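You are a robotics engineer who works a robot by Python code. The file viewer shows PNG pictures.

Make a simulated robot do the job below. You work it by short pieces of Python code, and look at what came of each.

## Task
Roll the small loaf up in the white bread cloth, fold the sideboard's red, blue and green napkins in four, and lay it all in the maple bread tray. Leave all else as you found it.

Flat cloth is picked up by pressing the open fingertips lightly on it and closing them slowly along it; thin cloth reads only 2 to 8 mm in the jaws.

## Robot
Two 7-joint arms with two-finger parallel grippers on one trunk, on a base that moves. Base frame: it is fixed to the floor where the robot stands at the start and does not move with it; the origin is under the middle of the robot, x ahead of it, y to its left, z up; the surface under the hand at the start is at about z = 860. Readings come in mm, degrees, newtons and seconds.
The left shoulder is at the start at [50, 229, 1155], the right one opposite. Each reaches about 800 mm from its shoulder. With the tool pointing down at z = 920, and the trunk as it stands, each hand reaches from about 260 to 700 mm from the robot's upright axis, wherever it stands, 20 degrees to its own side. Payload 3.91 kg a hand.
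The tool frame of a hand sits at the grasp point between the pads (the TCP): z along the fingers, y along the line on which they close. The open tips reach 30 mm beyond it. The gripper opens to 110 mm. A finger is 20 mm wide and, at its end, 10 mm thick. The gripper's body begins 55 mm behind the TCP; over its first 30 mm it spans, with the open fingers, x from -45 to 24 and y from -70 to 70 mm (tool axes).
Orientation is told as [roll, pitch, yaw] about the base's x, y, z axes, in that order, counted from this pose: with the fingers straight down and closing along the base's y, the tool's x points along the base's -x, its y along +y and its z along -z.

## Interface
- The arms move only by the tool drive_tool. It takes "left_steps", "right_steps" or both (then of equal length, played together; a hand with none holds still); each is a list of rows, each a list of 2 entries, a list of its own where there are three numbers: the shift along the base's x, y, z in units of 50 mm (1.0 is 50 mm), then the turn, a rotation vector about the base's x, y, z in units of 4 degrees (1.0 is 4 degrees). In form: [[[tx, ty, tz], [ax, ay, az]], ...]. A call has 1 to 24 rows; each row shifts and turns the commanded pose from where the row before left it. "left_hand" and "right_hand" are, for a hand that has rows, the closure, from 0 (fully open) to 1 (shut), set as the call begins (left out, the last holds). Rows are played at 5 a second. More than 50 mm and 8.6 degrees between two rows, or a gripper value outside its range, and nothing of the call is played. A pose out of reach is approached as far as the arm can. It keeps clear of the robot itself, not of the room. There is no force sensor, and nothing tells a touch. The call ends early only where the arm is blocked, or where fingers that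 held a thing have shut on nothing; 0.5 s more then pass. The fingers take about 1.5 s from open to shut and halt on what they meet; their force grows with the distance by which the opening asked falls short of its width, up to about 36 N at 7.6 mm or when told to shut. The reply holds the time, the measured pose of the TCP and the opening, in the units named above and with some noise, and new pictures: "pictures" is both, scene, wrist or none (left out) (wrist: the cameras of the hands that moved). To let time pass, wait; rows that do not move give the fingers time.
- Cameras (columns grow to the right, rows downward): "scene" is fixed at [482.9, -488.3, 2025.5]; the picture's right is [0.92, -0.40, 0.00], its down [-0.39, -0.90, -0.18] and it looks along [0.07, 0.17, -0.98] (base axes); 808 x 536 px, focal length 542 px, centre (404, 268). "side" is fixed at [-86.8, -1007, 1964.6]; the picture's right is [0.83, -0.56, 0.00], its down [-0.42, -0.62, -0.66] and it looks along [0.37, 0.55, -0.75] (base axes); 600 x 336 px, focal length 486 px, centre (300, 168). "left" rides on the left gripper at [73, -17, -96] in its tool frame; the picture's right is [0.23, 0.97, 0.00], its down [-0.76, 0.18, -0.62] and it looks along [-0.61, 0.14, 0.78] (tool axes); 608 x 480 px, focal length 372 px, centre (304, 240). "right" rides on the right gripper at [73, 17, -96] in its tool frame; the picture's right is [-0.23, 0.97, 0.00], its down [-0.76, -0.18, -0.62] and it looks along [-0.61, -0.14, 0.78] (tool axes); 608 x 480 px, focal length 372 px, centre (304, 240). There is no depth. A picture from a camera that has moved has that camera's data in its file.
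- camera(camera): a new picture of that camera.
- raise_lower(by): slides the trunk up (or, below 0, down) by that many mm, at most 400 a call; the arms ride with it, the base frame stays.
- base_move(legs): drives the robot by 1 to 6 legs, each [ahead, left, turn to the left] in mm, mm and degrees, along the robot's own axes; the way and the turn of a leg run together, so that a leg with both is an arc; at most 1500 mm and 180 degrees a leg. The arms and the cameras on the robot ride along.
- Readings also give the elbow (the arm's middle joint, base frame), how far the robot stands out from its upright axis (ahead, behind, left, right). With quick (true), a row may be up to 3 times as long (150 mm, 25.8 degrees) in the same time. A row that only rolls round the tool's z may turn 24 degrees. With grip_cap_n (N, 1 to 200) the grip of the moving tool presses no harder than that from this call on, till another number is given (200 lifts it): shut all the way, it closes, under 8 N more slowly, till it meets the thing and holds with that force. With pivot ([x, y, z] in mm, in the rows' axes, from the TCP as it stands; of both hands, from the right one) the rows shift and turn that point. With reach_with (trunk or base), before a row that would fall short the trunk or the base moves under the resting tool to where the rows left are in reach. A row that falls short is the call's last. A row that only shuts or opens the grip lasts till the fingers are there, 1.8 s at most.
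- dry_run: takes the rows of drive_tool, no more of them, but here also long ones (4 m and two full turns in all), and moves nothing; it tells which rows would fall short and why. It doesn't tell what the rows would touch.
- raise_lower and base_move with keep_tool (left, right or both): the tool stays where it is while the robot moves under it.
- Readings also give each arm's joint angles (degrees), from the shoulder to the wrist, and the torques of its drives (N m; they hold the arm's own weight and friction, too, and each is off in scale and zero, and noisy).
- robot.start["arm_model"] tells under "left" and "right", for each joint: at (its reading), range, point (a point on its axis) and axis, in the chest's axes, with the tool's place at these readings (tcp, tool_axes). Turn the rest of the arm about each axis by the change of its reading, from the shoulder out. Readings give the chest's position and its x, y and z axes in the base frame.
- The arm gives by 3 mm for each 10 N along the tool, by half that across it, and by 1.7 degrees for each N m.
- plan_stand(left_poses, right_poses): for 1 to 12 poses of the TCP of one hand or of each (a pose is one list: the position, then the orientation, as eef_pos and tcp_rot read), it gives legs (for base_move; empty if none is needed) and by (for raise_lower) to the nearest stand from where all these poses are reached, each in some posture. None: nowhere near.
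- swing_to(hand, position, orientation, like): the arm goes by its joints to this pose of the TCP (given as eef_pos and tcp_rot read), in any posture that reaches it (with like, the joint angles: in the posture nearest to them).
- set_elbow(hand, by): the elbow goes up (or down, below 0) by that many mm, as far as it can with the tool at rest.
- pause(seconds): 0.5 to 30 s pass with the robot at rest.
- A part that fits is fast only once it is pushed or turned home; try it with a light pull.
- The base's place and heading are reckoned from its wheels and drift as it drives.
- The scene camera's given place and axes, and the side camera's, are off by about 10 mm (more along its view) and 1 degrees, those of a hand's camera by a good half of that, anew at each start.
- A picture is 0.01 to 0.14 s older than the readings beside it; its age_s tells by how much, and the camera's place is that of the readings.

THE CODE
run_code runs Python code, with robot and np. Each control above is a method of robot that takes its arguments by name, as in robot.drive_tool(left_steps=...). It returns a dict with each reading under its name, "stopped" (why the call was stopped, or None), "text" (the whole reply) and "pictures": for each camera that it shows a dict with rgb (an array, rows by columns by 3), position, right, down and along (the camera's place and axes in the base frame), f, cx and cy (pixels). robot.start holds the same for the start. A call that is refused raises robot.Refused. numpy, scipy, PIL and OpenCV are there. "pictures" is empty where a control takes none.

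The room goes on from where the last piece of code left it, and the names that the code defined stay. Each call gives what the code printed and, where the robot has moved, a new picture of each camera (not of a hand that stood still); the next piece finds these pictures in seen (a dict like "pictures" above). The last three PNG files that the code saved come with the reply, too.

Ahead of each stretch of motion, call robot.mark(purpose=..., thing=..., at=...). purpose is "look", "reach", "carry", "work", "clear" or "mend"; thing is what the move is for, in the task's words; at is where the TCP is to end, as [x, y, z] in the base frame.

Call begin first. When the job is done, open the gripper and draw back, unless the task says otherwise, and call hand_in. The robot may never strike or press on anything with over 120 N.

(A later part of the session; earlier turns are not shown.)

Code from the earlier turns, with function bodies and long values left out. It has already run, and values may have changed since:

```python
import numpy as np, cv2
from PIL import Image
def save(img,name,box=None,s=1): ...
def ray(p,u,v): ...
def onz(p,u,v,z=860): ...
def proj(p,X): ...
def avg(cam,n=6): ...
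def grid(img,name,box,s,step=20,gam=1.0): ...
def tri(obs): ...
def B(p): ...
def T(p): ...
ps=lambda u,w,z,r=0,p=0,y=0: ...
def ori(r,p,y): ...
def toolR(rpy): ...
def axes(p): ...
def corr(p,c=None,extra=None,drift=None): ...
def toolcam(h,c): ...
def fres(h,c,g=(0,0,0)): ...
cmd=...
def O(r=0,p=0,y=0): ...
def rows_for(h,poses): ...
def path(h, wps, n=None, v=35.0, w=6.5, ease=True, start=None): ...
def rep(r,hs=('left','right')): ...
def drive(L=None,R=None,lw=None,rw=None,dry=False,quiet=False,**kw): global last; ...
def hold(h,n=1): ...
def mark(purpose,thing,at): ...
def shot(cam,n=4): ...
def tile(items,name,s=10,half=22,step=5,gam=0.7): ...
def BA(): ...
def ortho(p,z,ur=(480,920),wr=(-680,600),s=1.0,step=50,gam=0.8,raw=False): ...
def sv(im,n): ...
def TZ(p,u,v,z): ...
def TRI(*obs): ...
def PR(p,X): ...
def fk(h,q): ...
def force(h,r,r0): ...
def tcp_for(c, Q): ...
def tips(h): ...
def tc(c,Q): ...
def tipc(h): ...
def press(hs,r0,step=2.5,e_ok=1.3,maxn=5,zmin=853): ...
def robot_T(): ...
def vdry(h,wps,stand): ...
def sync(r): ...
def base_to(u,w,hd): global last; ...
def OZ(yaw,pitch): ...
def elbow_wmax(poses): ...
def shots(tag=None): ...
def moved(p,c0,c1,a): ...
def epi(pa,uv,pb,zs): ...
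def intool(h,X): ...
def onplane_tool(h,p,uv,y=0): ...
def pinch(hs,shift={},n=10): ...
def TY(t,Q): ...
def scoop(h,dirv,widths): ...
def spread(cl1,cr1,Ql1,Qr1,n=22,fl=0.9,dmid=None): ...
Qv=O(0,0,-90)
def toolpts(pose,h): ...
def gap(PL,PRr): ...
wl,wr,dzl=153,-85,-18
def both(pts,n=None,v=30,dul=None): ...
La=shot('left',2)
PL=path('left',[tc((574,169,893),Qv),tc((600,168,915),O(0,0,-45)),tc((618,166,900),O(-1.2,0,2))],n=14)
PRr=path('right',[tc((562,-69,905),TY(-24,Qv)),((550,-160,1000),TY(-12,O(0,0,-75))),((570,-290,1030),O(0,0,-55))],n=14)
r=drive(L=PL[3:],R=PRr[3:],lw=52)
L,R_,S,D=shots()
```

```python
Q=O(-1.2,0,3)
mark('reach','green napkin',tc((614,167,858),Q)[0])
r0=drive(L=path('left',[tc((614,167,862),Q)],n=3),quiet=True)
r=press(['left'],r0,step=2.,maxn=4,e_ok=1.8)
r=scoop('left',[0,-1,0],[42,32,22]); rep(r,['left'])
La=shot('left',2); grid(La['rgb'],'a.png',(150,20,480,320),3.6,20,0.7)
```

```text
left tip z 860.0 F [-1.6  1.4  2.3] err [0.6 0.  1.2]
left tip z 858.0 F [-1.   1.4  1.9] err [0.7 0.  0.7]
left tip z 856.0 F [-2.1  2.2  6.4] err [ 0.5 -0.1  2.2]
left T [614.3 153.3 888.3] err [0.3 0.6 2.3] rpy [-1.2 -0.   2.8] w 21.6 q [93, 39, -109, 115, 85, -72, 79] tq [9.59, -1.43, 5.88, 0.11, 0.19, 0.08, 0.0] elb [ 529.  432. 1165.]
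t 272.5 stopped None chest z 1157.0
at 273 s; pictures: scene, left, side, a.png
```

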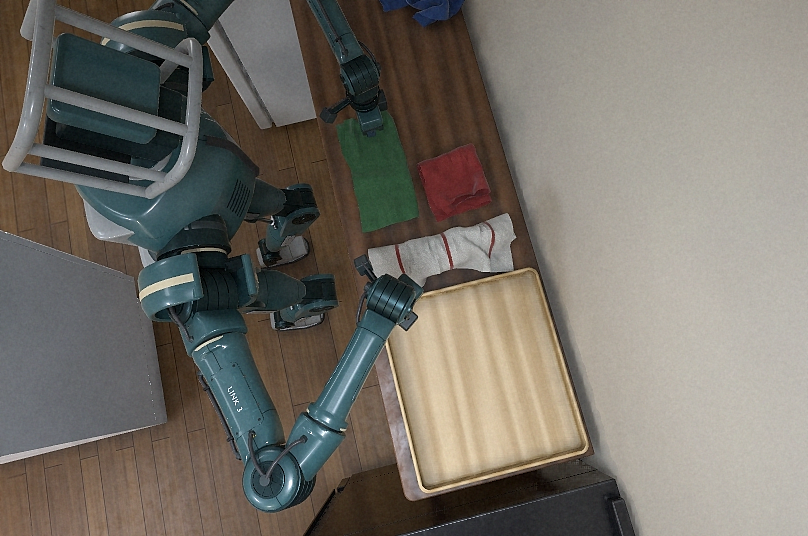

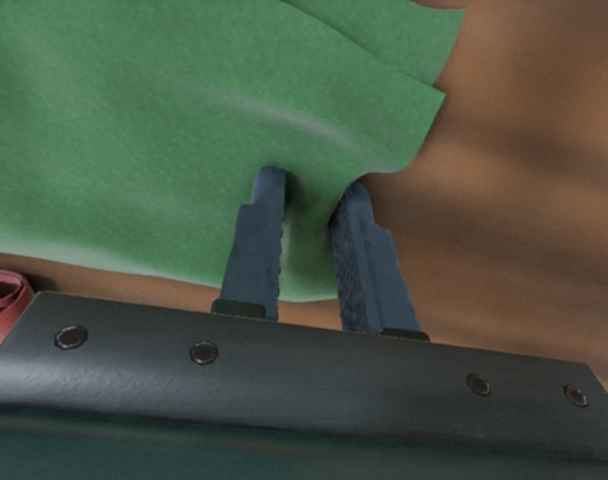

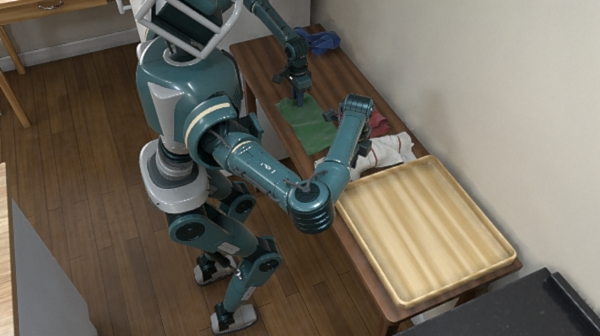

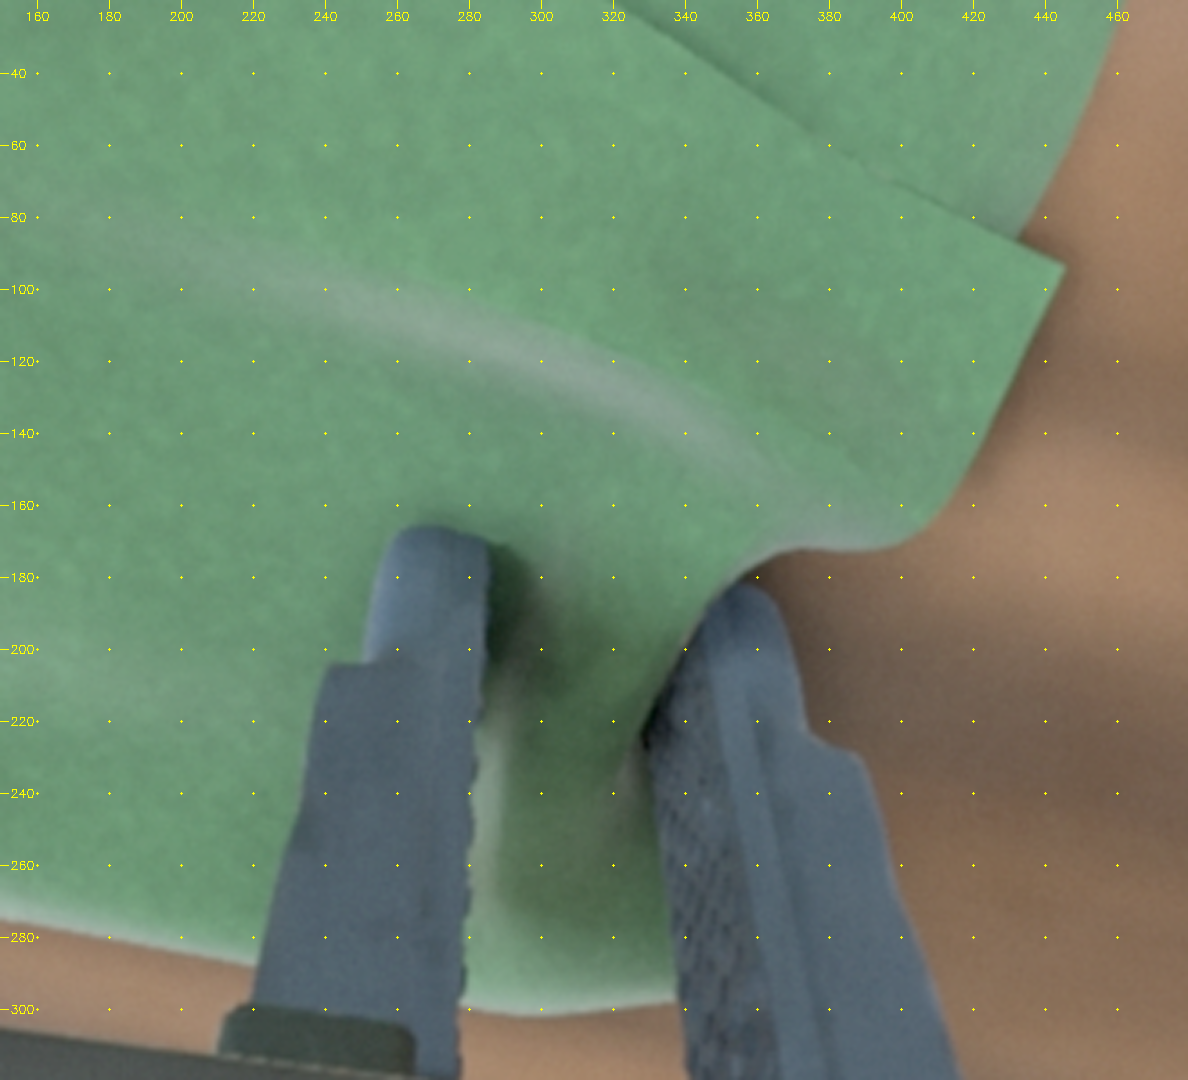

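```python
r=scoop('left',[0,-1,0],[12,0])
if r['left_gripper_width']>5: r=drive(L=hold('left'),lw=0,quiet=True)
rep(r,['left']); print(tipc('left'))
Lp=path('left',[tc((614,131,895),O(-3,0,3)),tc((614,98,932),O(-4,0,2)),tc((614,50,946),O(3,0,0))],n=8)
t=drive(L=Lp,dry=True);print(t)
if t.startswith('every') and r['left_gripper_width']>1.5:
    mark('work','green napkin',Lp[-1][0])
    r=drive(L=Lp)
    L,R_,S,D=shots()
    Image.fromarray(L['rgb']).resize((1216,960),Image.BICUBIC).save('a.png')
    sv(ortho(S,866,(500,720),(-140,240),3,20,0.7),'b.png')
```

```text
left T [614.  142.3 888.7] err [0.1 0.4 2.7] rpy [-1.1 -0.1  2.7] w 10.1 q [93, 37, -109, 114, 85, -72, 81] tq [9.59, -2.03, 5.86, -0.3, 0.11, 0.2, 0.02] elb [ 535.  423. 1165.]
t 274.5 stopped None chest z 1156.9
[614.  141.3 856. ]
every row is in reach
left T [613.7  48.7 977.4] err [-0.3  0.3  1.4] rpy [ 3.  -0.2  0.1] w 9.8 q [101, 18, -100, 106, 98, -84, 86] tq [12.27, -0.23, 7.43, -1.29, -0.01, 0.01, -0.02] elb [ 570.  333. 1213.]
t 276.6 stopped None chest z 1157.5
at 277 s; pictures: scene, left, side, a.png, b.png
```

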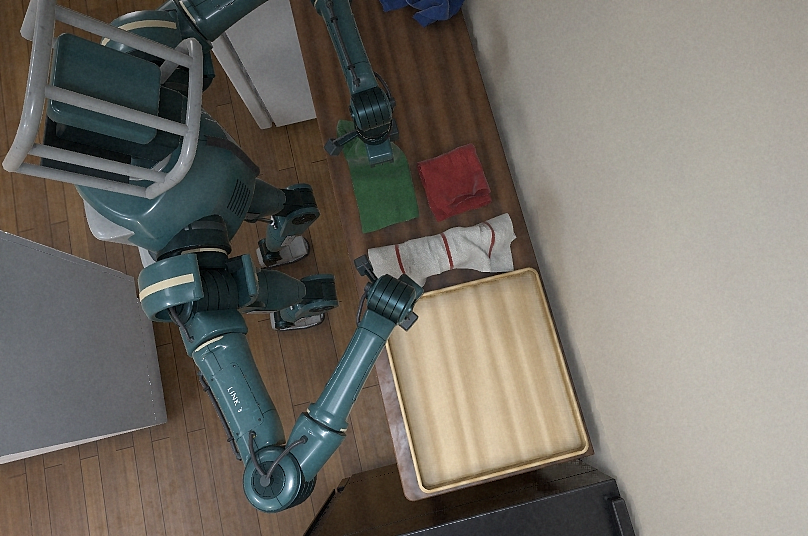

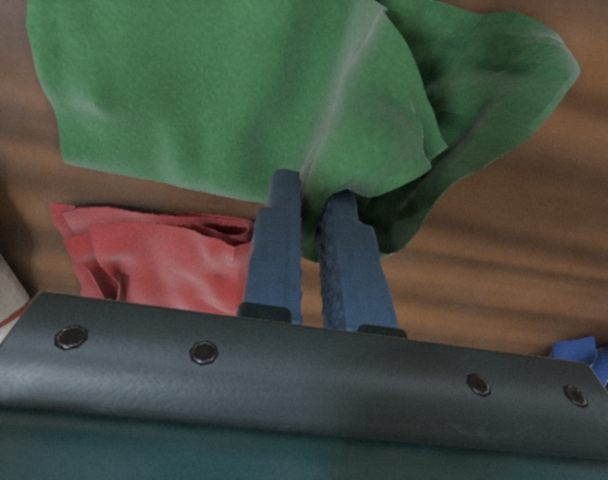

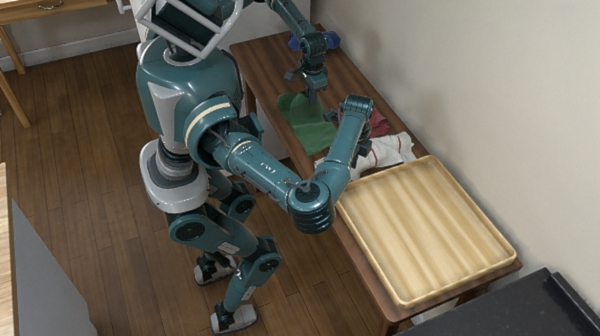

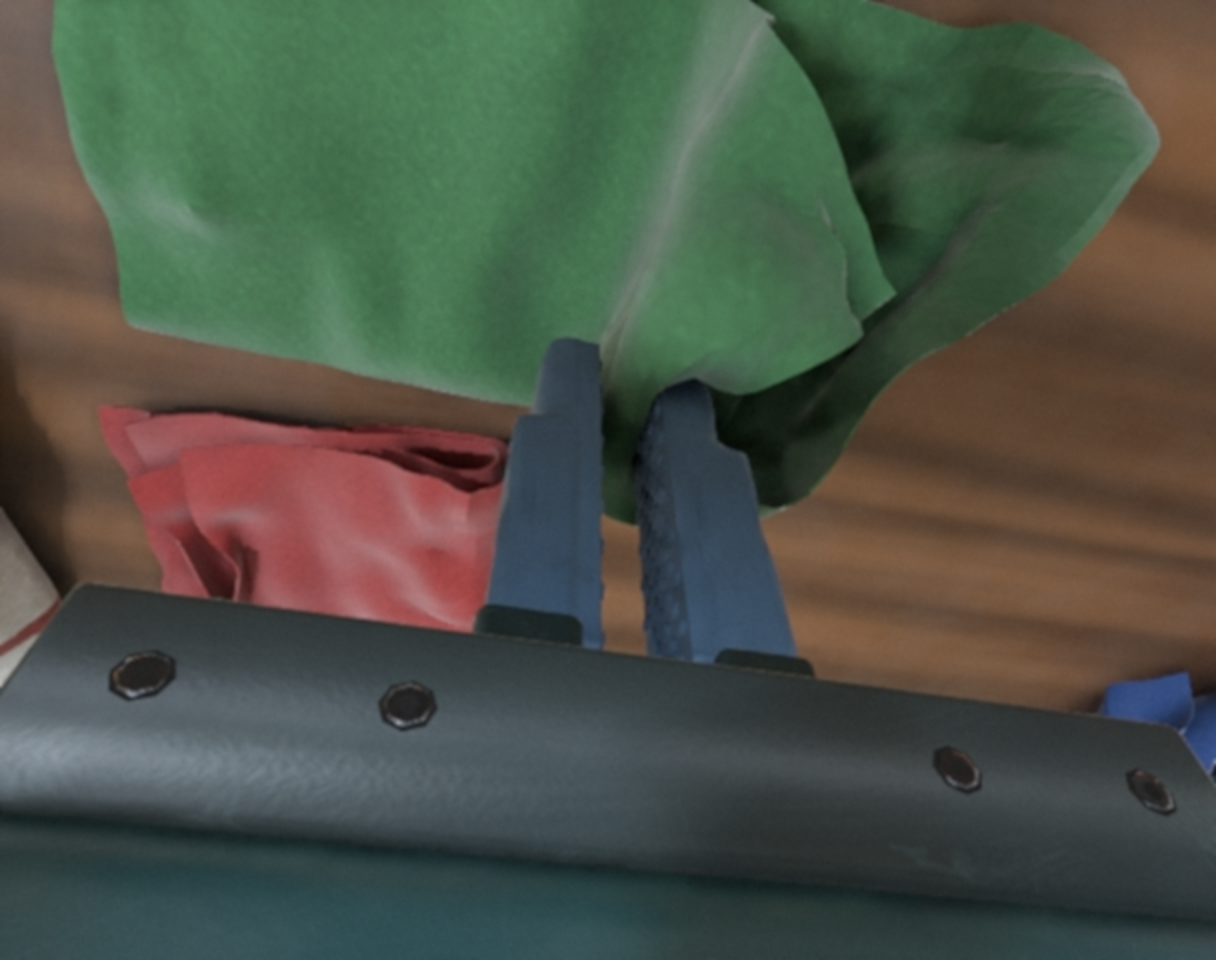

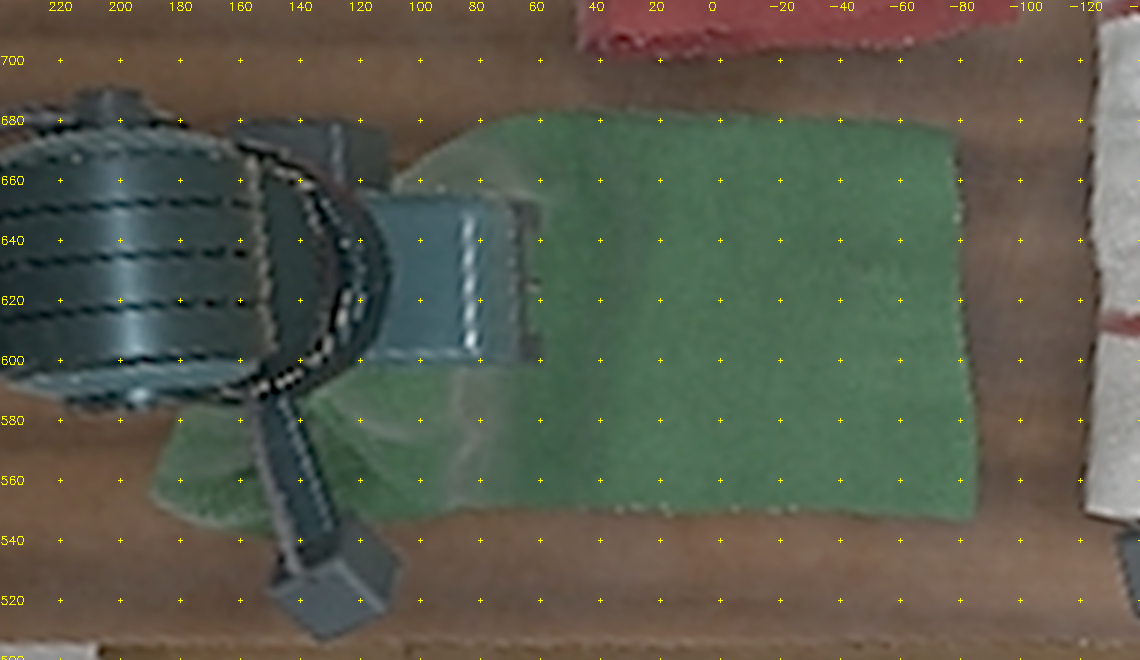

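```python
Q=O(-1.2,0,3)
Lp=path('left',[tc((614,100,930),O(-4,0,2)),tc((614,134,895),O(-3,0,3)),tc((614,143,868),Q)],n=8)
mark('mend','green napkin',Lp[-1][0])
r=drive(L=Lp,lw=0,grip_cap_n=200)
L,R_,S,D=shots()
Image.fromarray(L['rgb']).resize((1216,960),Image.BICUBIC).save('a.png')
sv(ortho(S,866,(500,720),(-140,240),3,20,0.7),'b.png')
```

```text
left T [614.3 144.6 898.7] err [0.4 0.9 0.7] rpy [-1.4  0.1  2.8] w 2.4 q [95, 37, -109, 115, 87, -73, 80] tq [11.71, -0.94, 7.59, -0.34, 0.05, -0.12, 0.06] elb [ 532.  427. 1171.]
t 278.8 stopped None chest z 1155.3
at 279 s; pictures: scene, left, side, a.png, b.png
```

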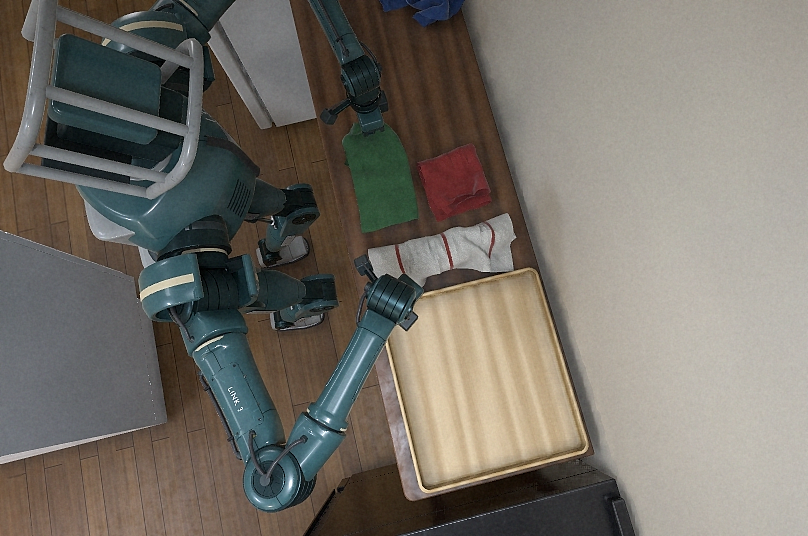

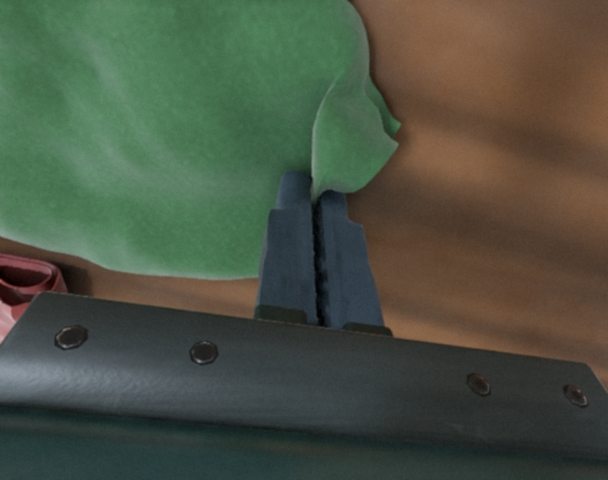

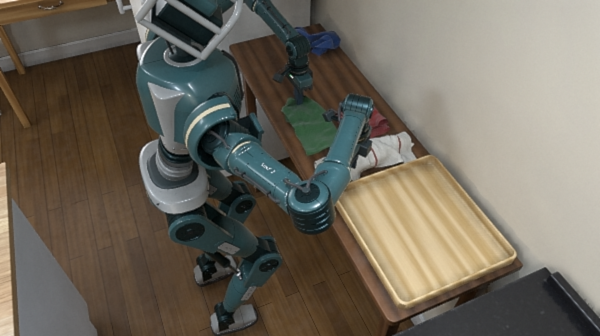

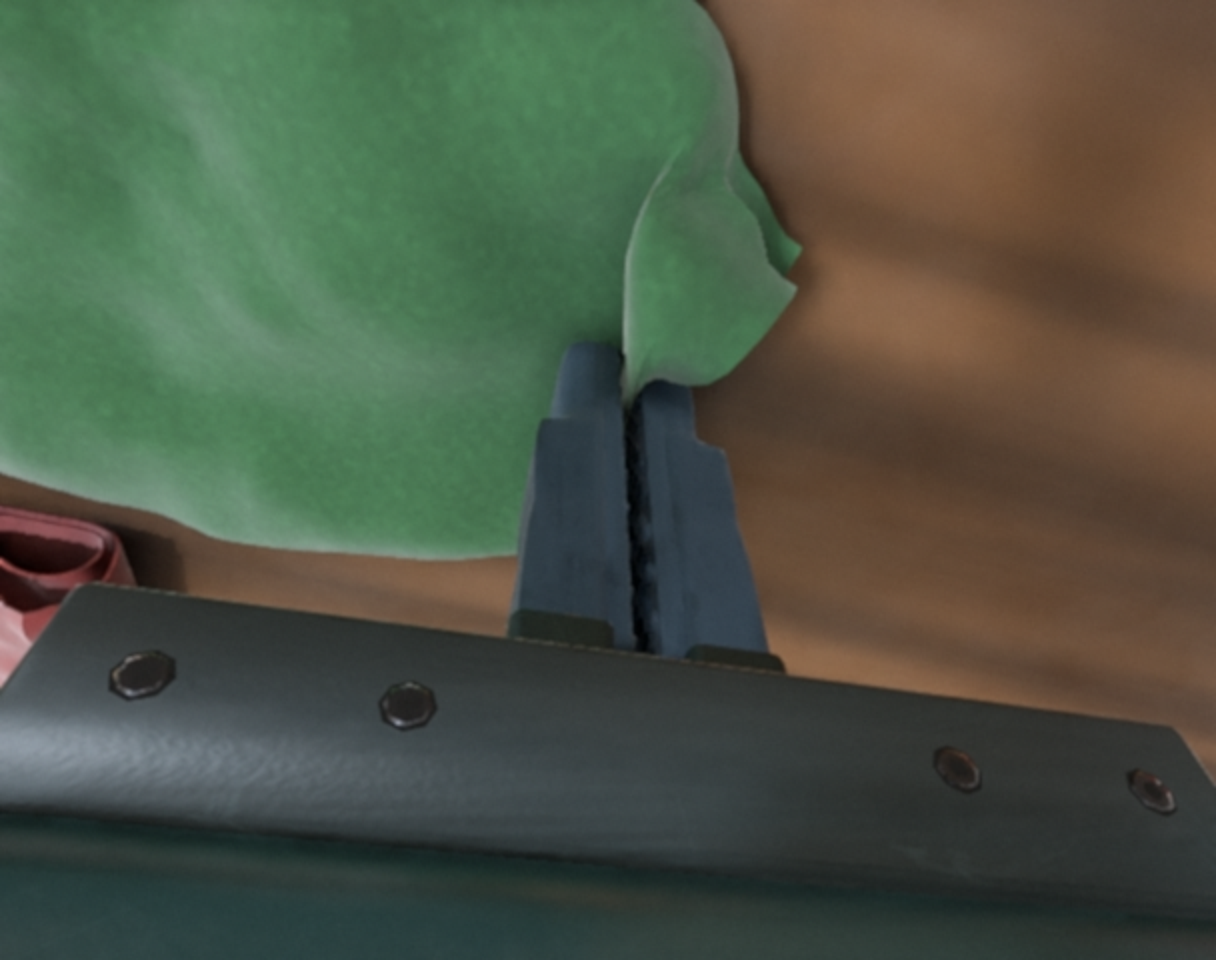

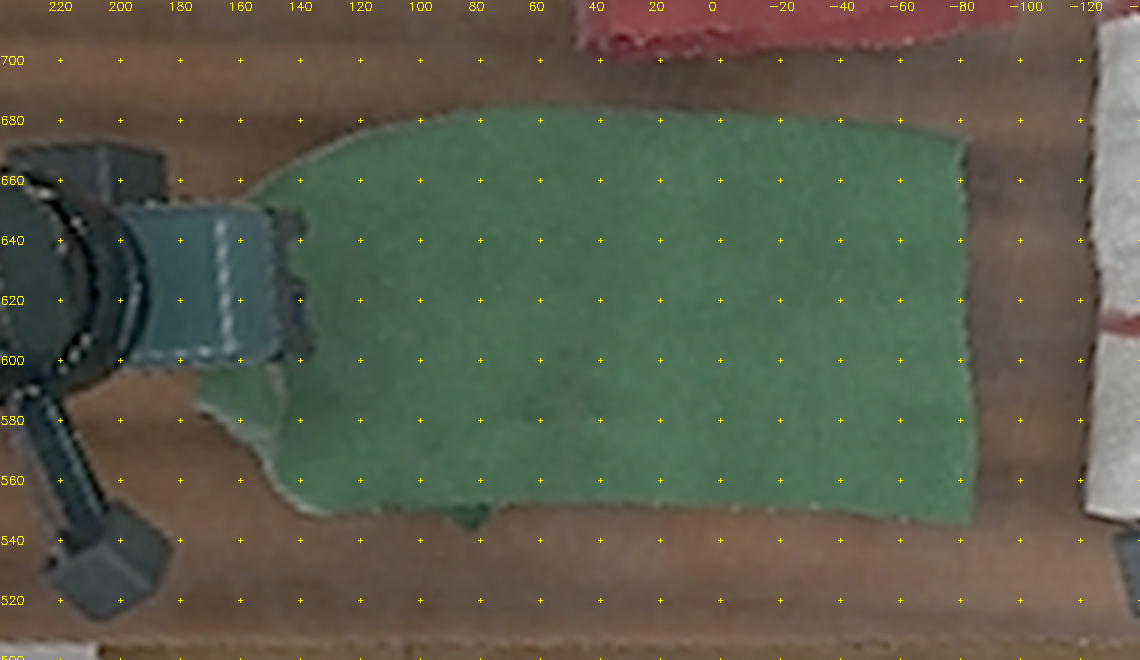

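```python
Lp=path('left',[tc((614,134,900),O(-3,0,3)),tc((614,100,938),O(-4,0,2)),tc((614,48,952),O(3,0,0)),tc((613,4,938),O(12,0,-1)),tc((613,-28,912),O(19,0,-2))],n=15)
t=drive(L=Lp,dry=True);print(t)
if t.startswith('every'):
    mark('work','green napkin',Lp[-1][0])
    r=drive(L=Lp)
    L,R_,S,D=shots()
    Image.fromarray(L['rgb']).resize((1216,960),Image.BICUBIC).save('a.png')
    sv(ortho(S,870,(500,720),(-140,240),3,20,0.7),'b.png')
    grid(D['rgb'],'c.png',(250,70,370,170),8,20,0.8)
```

```text
every row is in reach
left T [612.  -37.  941.8] err [-0.6  0.8  1.4] rpy [19.  -0.3 -2.1] w 2.4 q [99, -8, -106, 82, 100, -93, 86] tq [11.89, 0.49, 6.79, -1.65, -0.02, -0.28, 0.05] elb [ 576.  190. 1198.]
t 282.2 stopped None chest z 1156.8
at 282 s; pictures: scene, left, side, a.png, b.png, c.png
```

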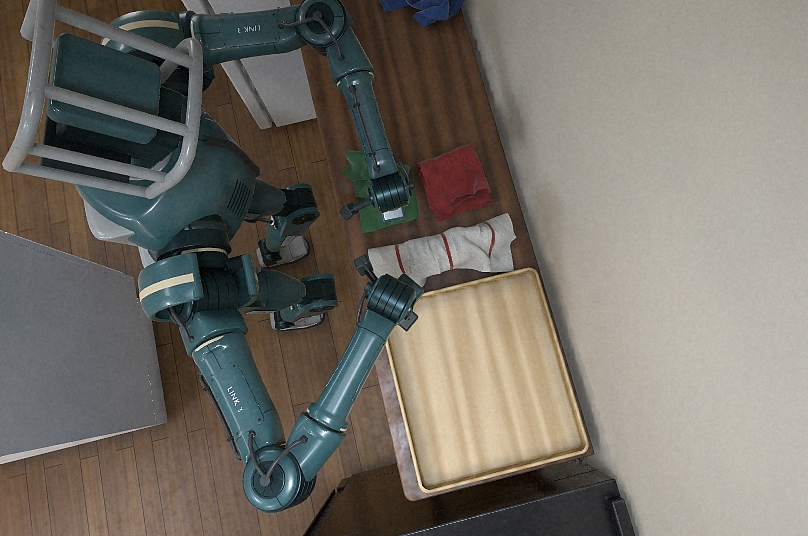

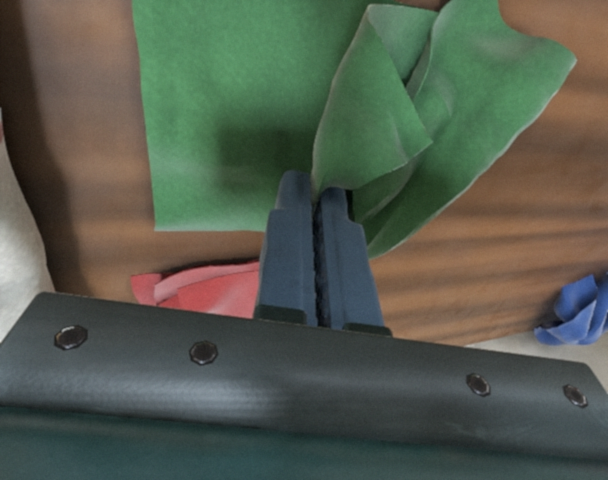

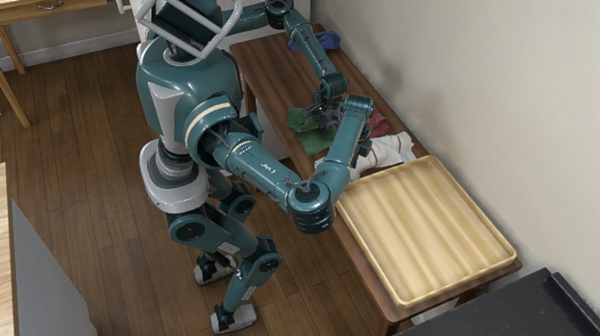

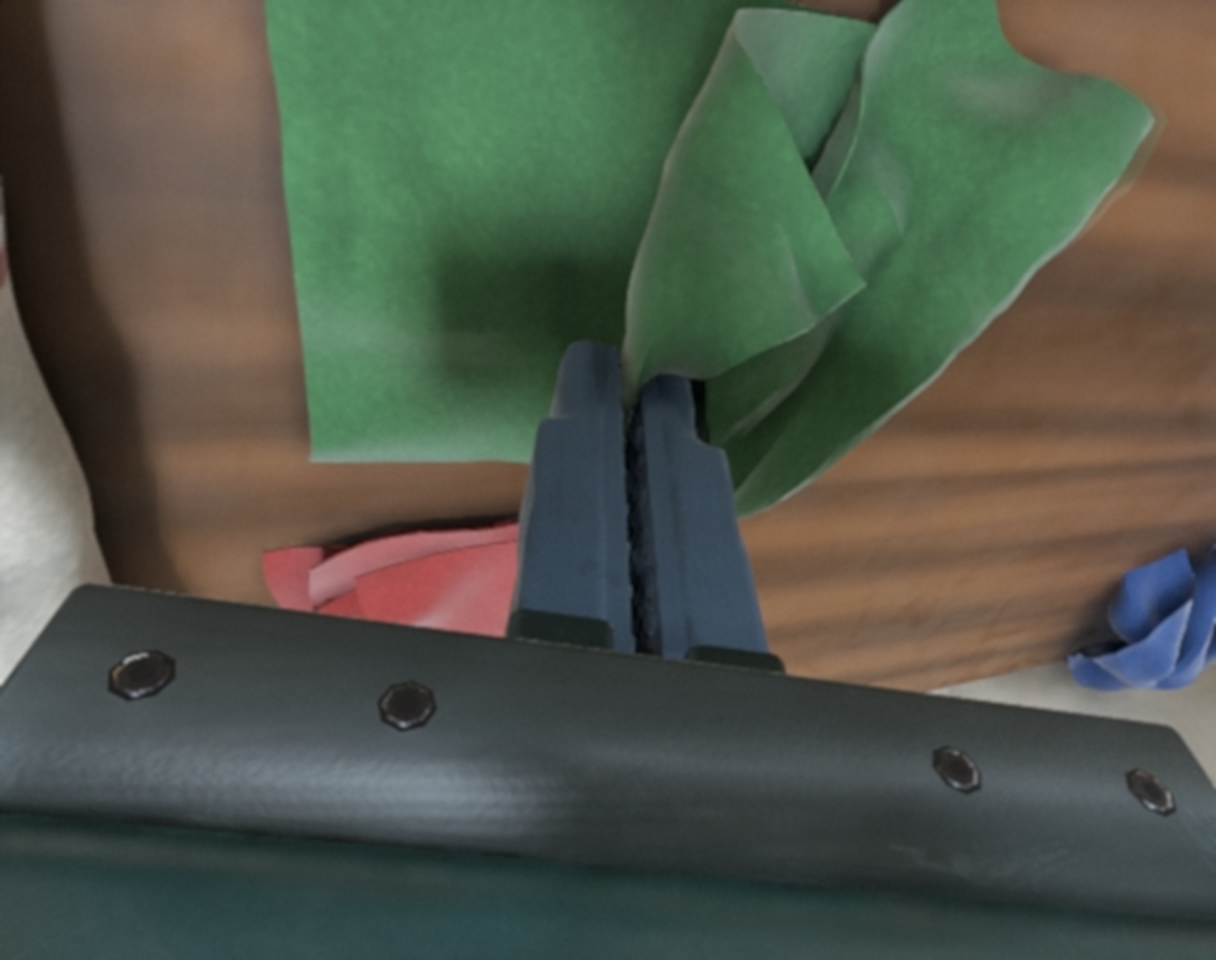

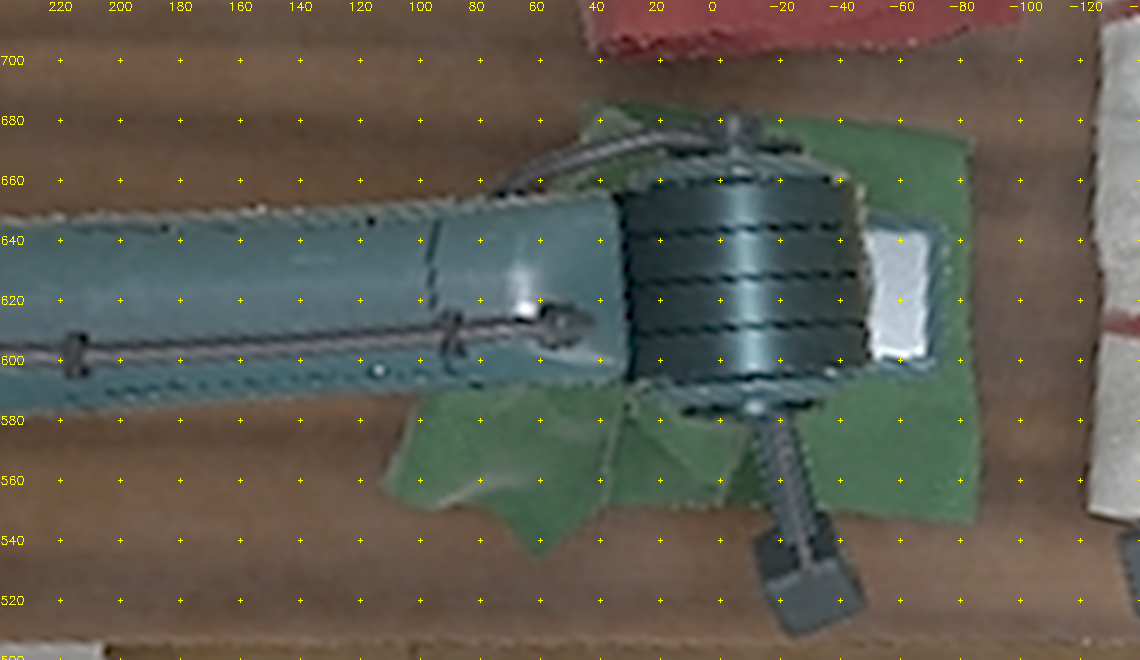

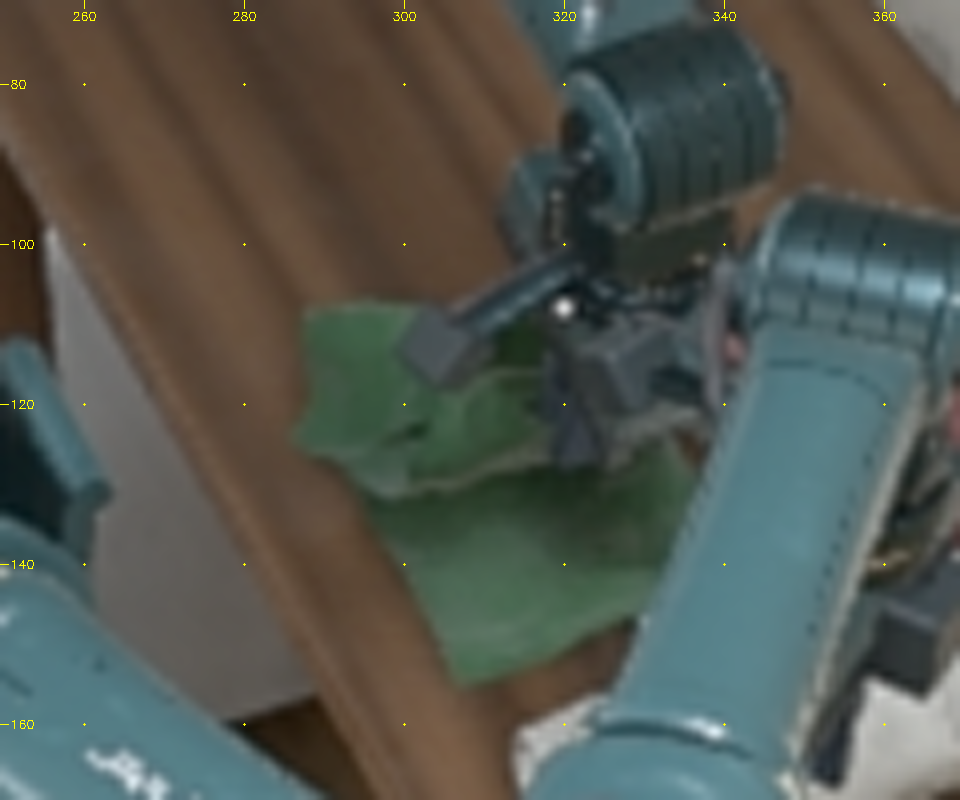

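```python
Lp=path('left',[tc((613,-42,897),O(21,0,-2)),tc((613,-47,883),O(22,0,-2))],n=3)
r=drive(L=Lp,quiet=True)
Q=cmd['left'][1]; c=tipc('left')
P1=path('left',[tc(c+[0,-8,-2],Q)],n=2,ease=False)
P2=path('left',[tc(c+[0,-16,24],O(19,0,-2)),tc((613,-45,945),O(8,0,-8)),tc((600,40,950),O(0,0,-22))],start=P1[-1],n=8)
print(drive(L=P1+P2,dry=True))
mark('clear','green napkin',P2[-1][0])
r=drive(L=P1+P2,lw=26,grip_cap_n=200)
L,R_,S,D=shots()
Image.fromarray(L['rgb']).resize((1216,960),Image.BICUBIC).save('a.png')
sv(ortho(S,870,(500,720),(-140,240),3,20,0.7),'b.png')
grid(D['rgb'],'c.png',(250,70,370,170),8,20,0.8)
```

```text
every row is in reach
left T [600.1  40.3 981.1] err [0.1 0.3 1.1] rpy [  0.   -0.3 -22. ] w 26.4 q [101, 19, -99, 109, 98, -82, 66] tq [11.53, -0.5, 7.63, -1.29, -0.02, 0.02, -0.02] elb [ 569.  338. 1209.]
t 286.0 stopped None chest z 1156.8
at 286 s; pictures: scene, left, side, a.png, b.png, c.png
```

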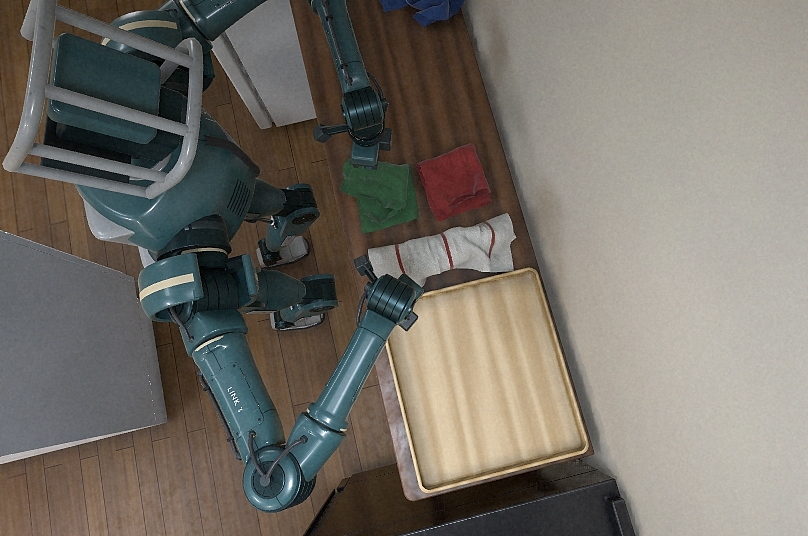

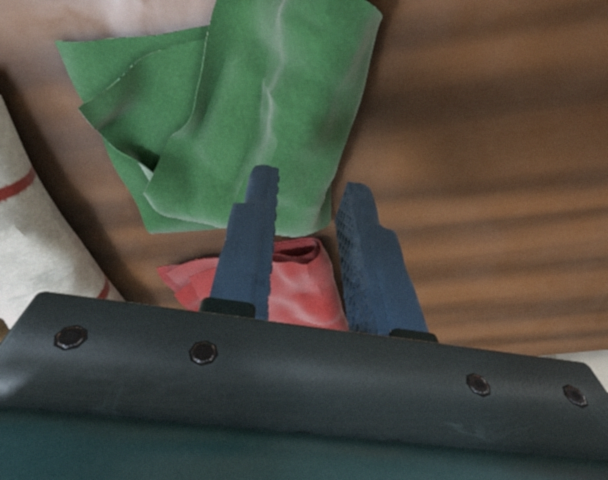

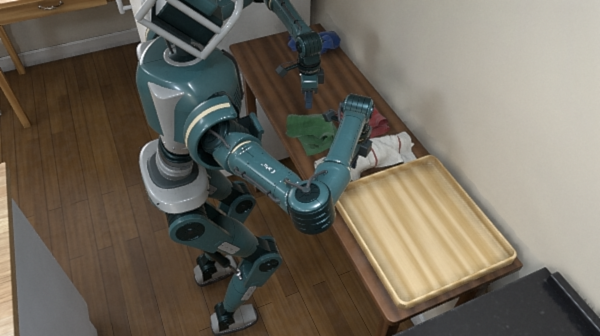

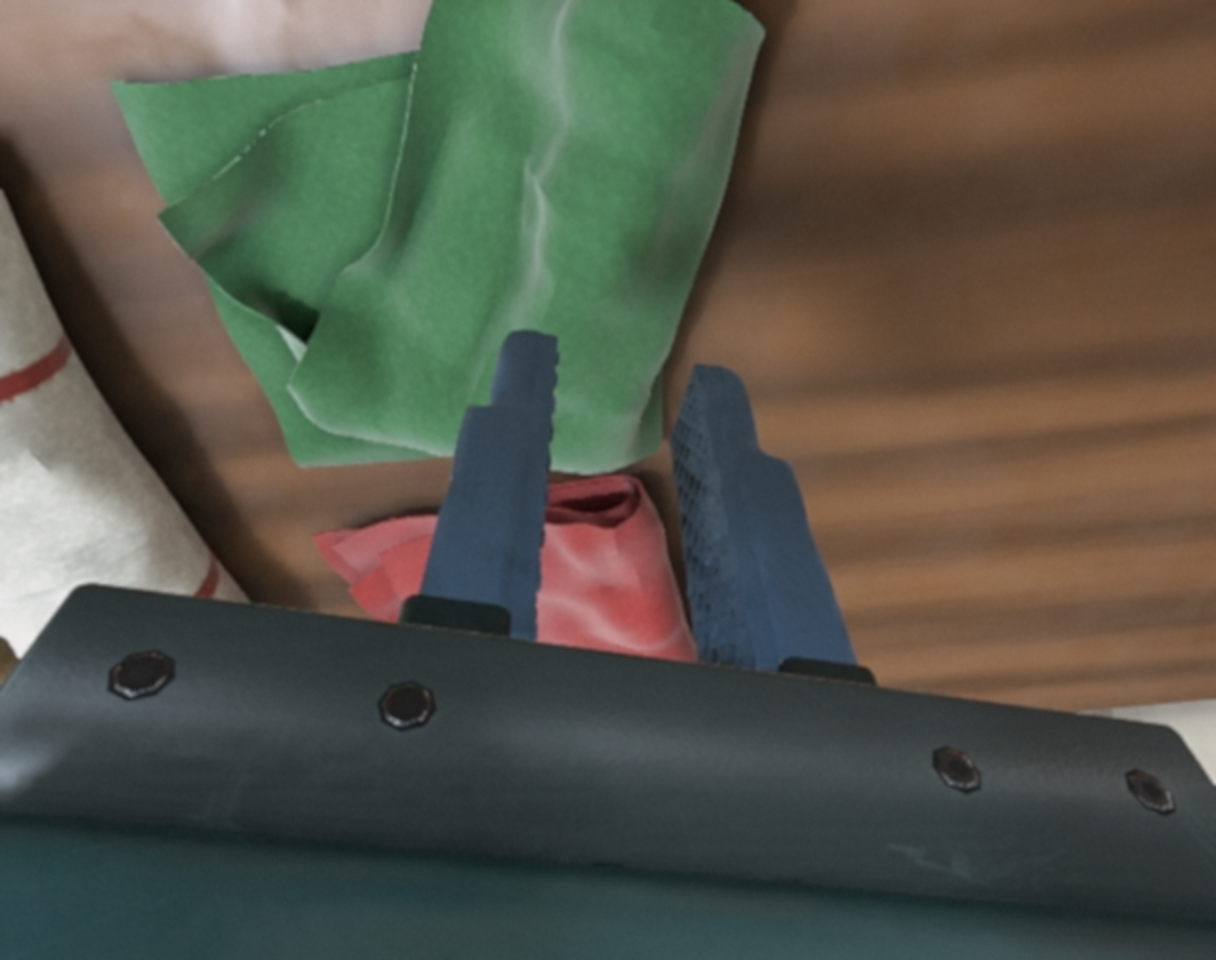

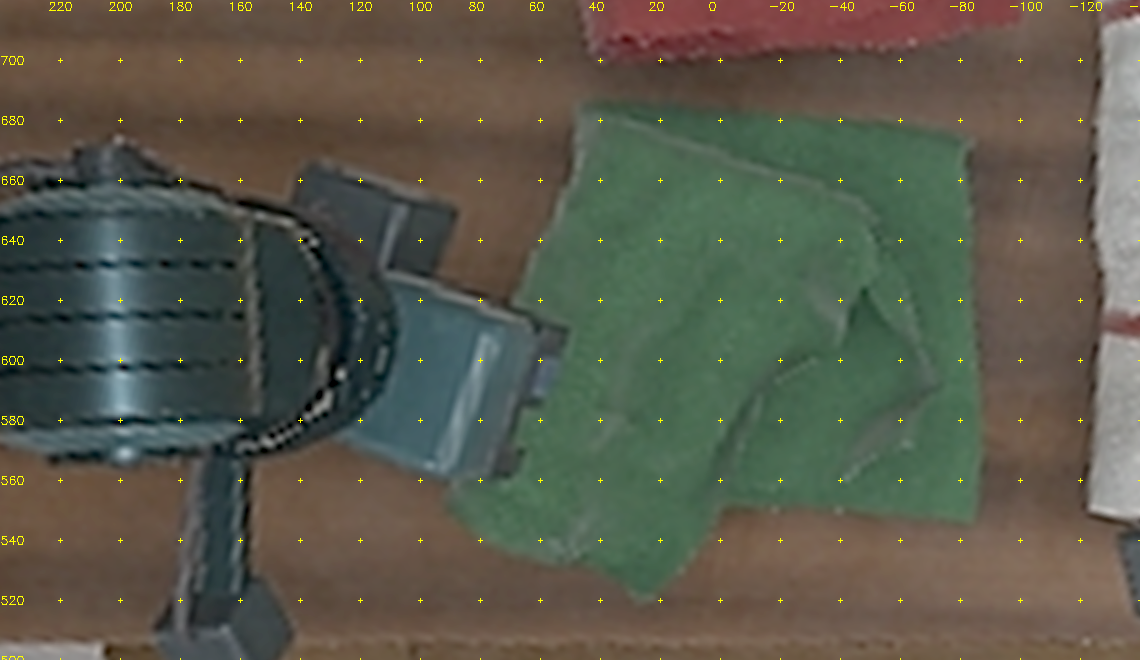

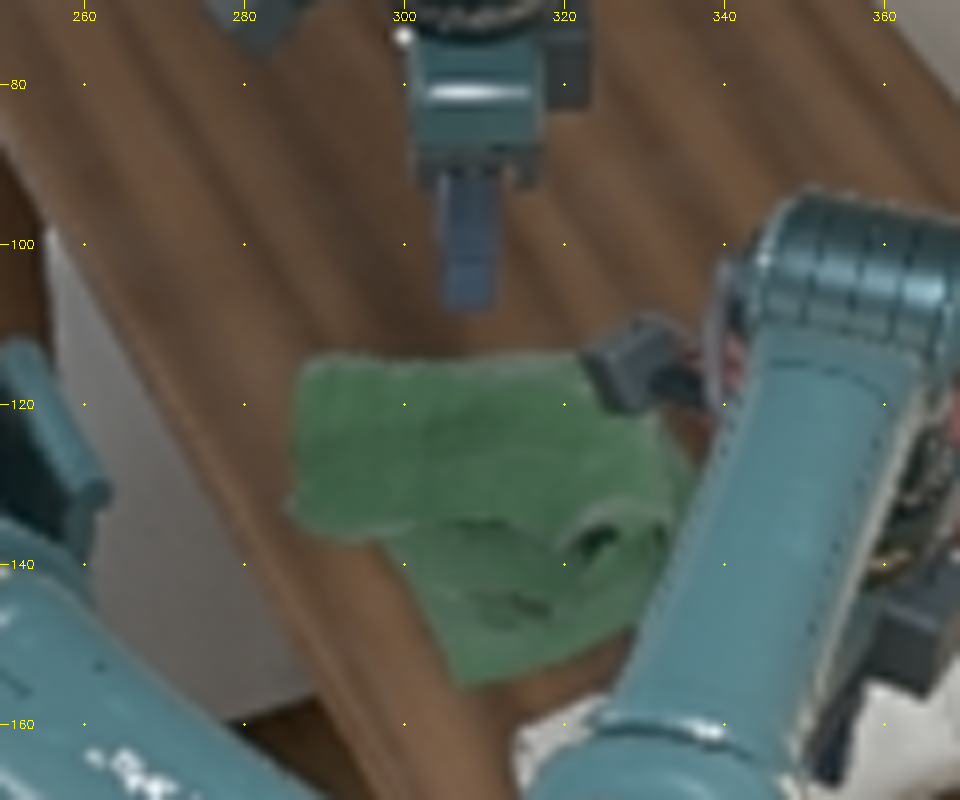

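```python
L=shot('left',10); S=shot('scene',12); D=shot('side',10)
grid(L['rgb'],'a.png',(40,0,260,250),4.6,20,0.8)
grid(S['rgb'],'b.png',(335,150,430,240),11,10,0.6)
sv(ortho(L,872,(500,720),(-120,120),4,20,0.8),'c.png')
```

```text
at 286 s; pictures: a.png, b.png, c.png
```

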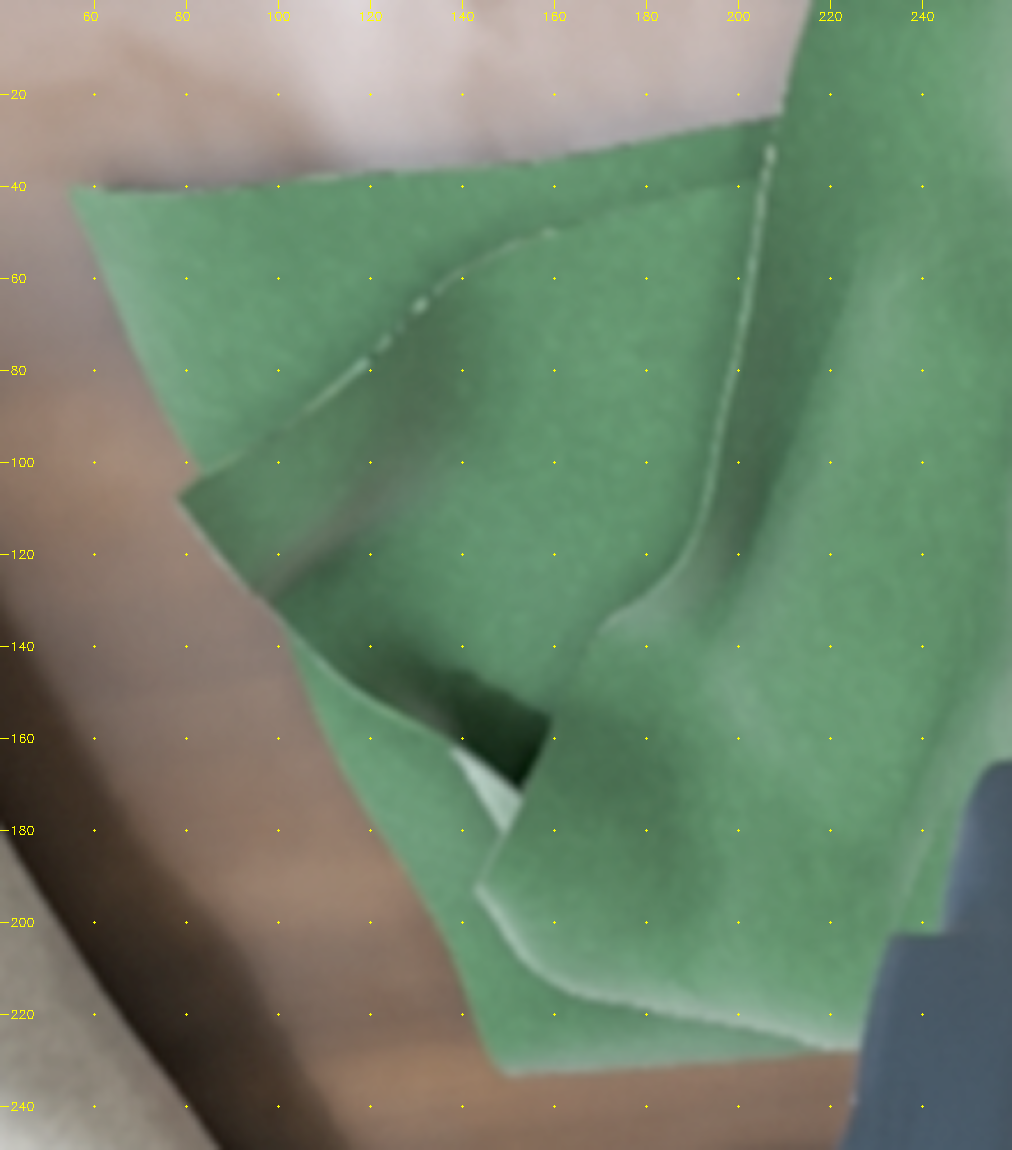

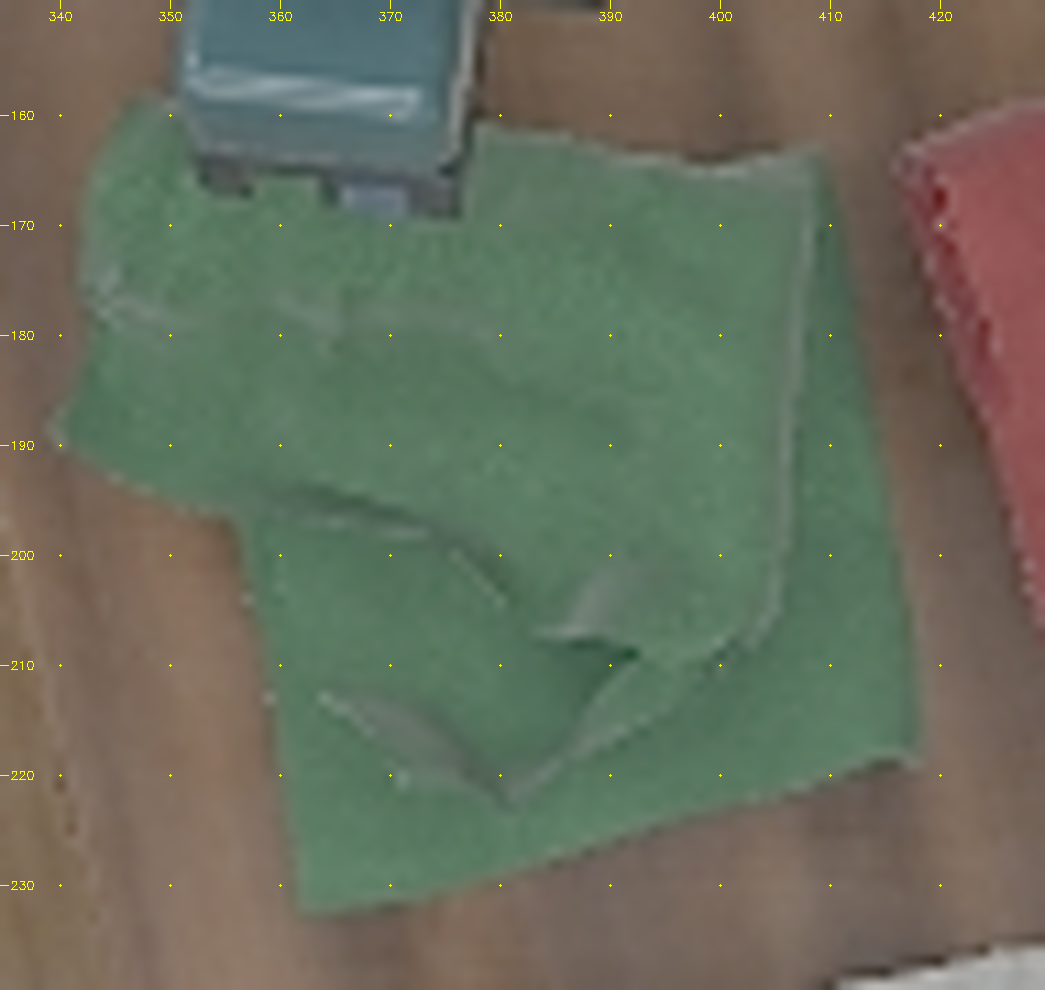

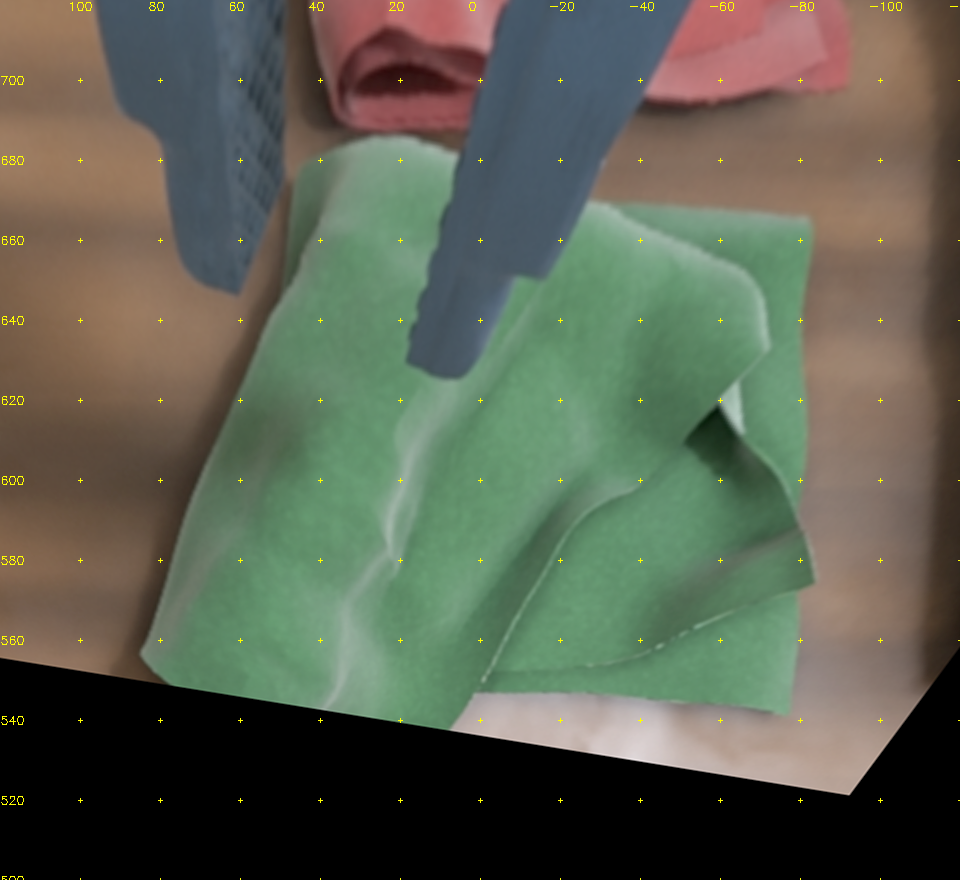

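```python
Q=O(0,0,-15)
mark('mend','green napkin',tc((537,46,858),Q)[0])
P=path('left',[tc((555,45,915),O(0,0,-17)),tc((537,46,888),Q)],v=25)
print(drive(L=P,dry=True))
r=drive(L=P,lw=42)
L=shot('left',6)
Image.fromarray(L['rgb']).resize((1216,960),Image.BICUBIC).save('a.png')
sv(ortho(L,863,(490,640),(-60,130),5,10,0.8),'b.png')
```

```text
every row is in reach
left T [537.1  47.2 919. ] err [0.1 1.2 1. ] rpy [  0.   -0.2 -15. ] w 42.2 q [96, 19, -105, 121, 88, -76, 86] tq [10.83, -1.1, 6.9, -0.36, 0.06, -0.04, 0.05] elb [ 573.  337. 1183.]
t 287.3 stopped None chest z 1157.2
at 287 s; pictures: scene, left, side, a.png, b.png
```

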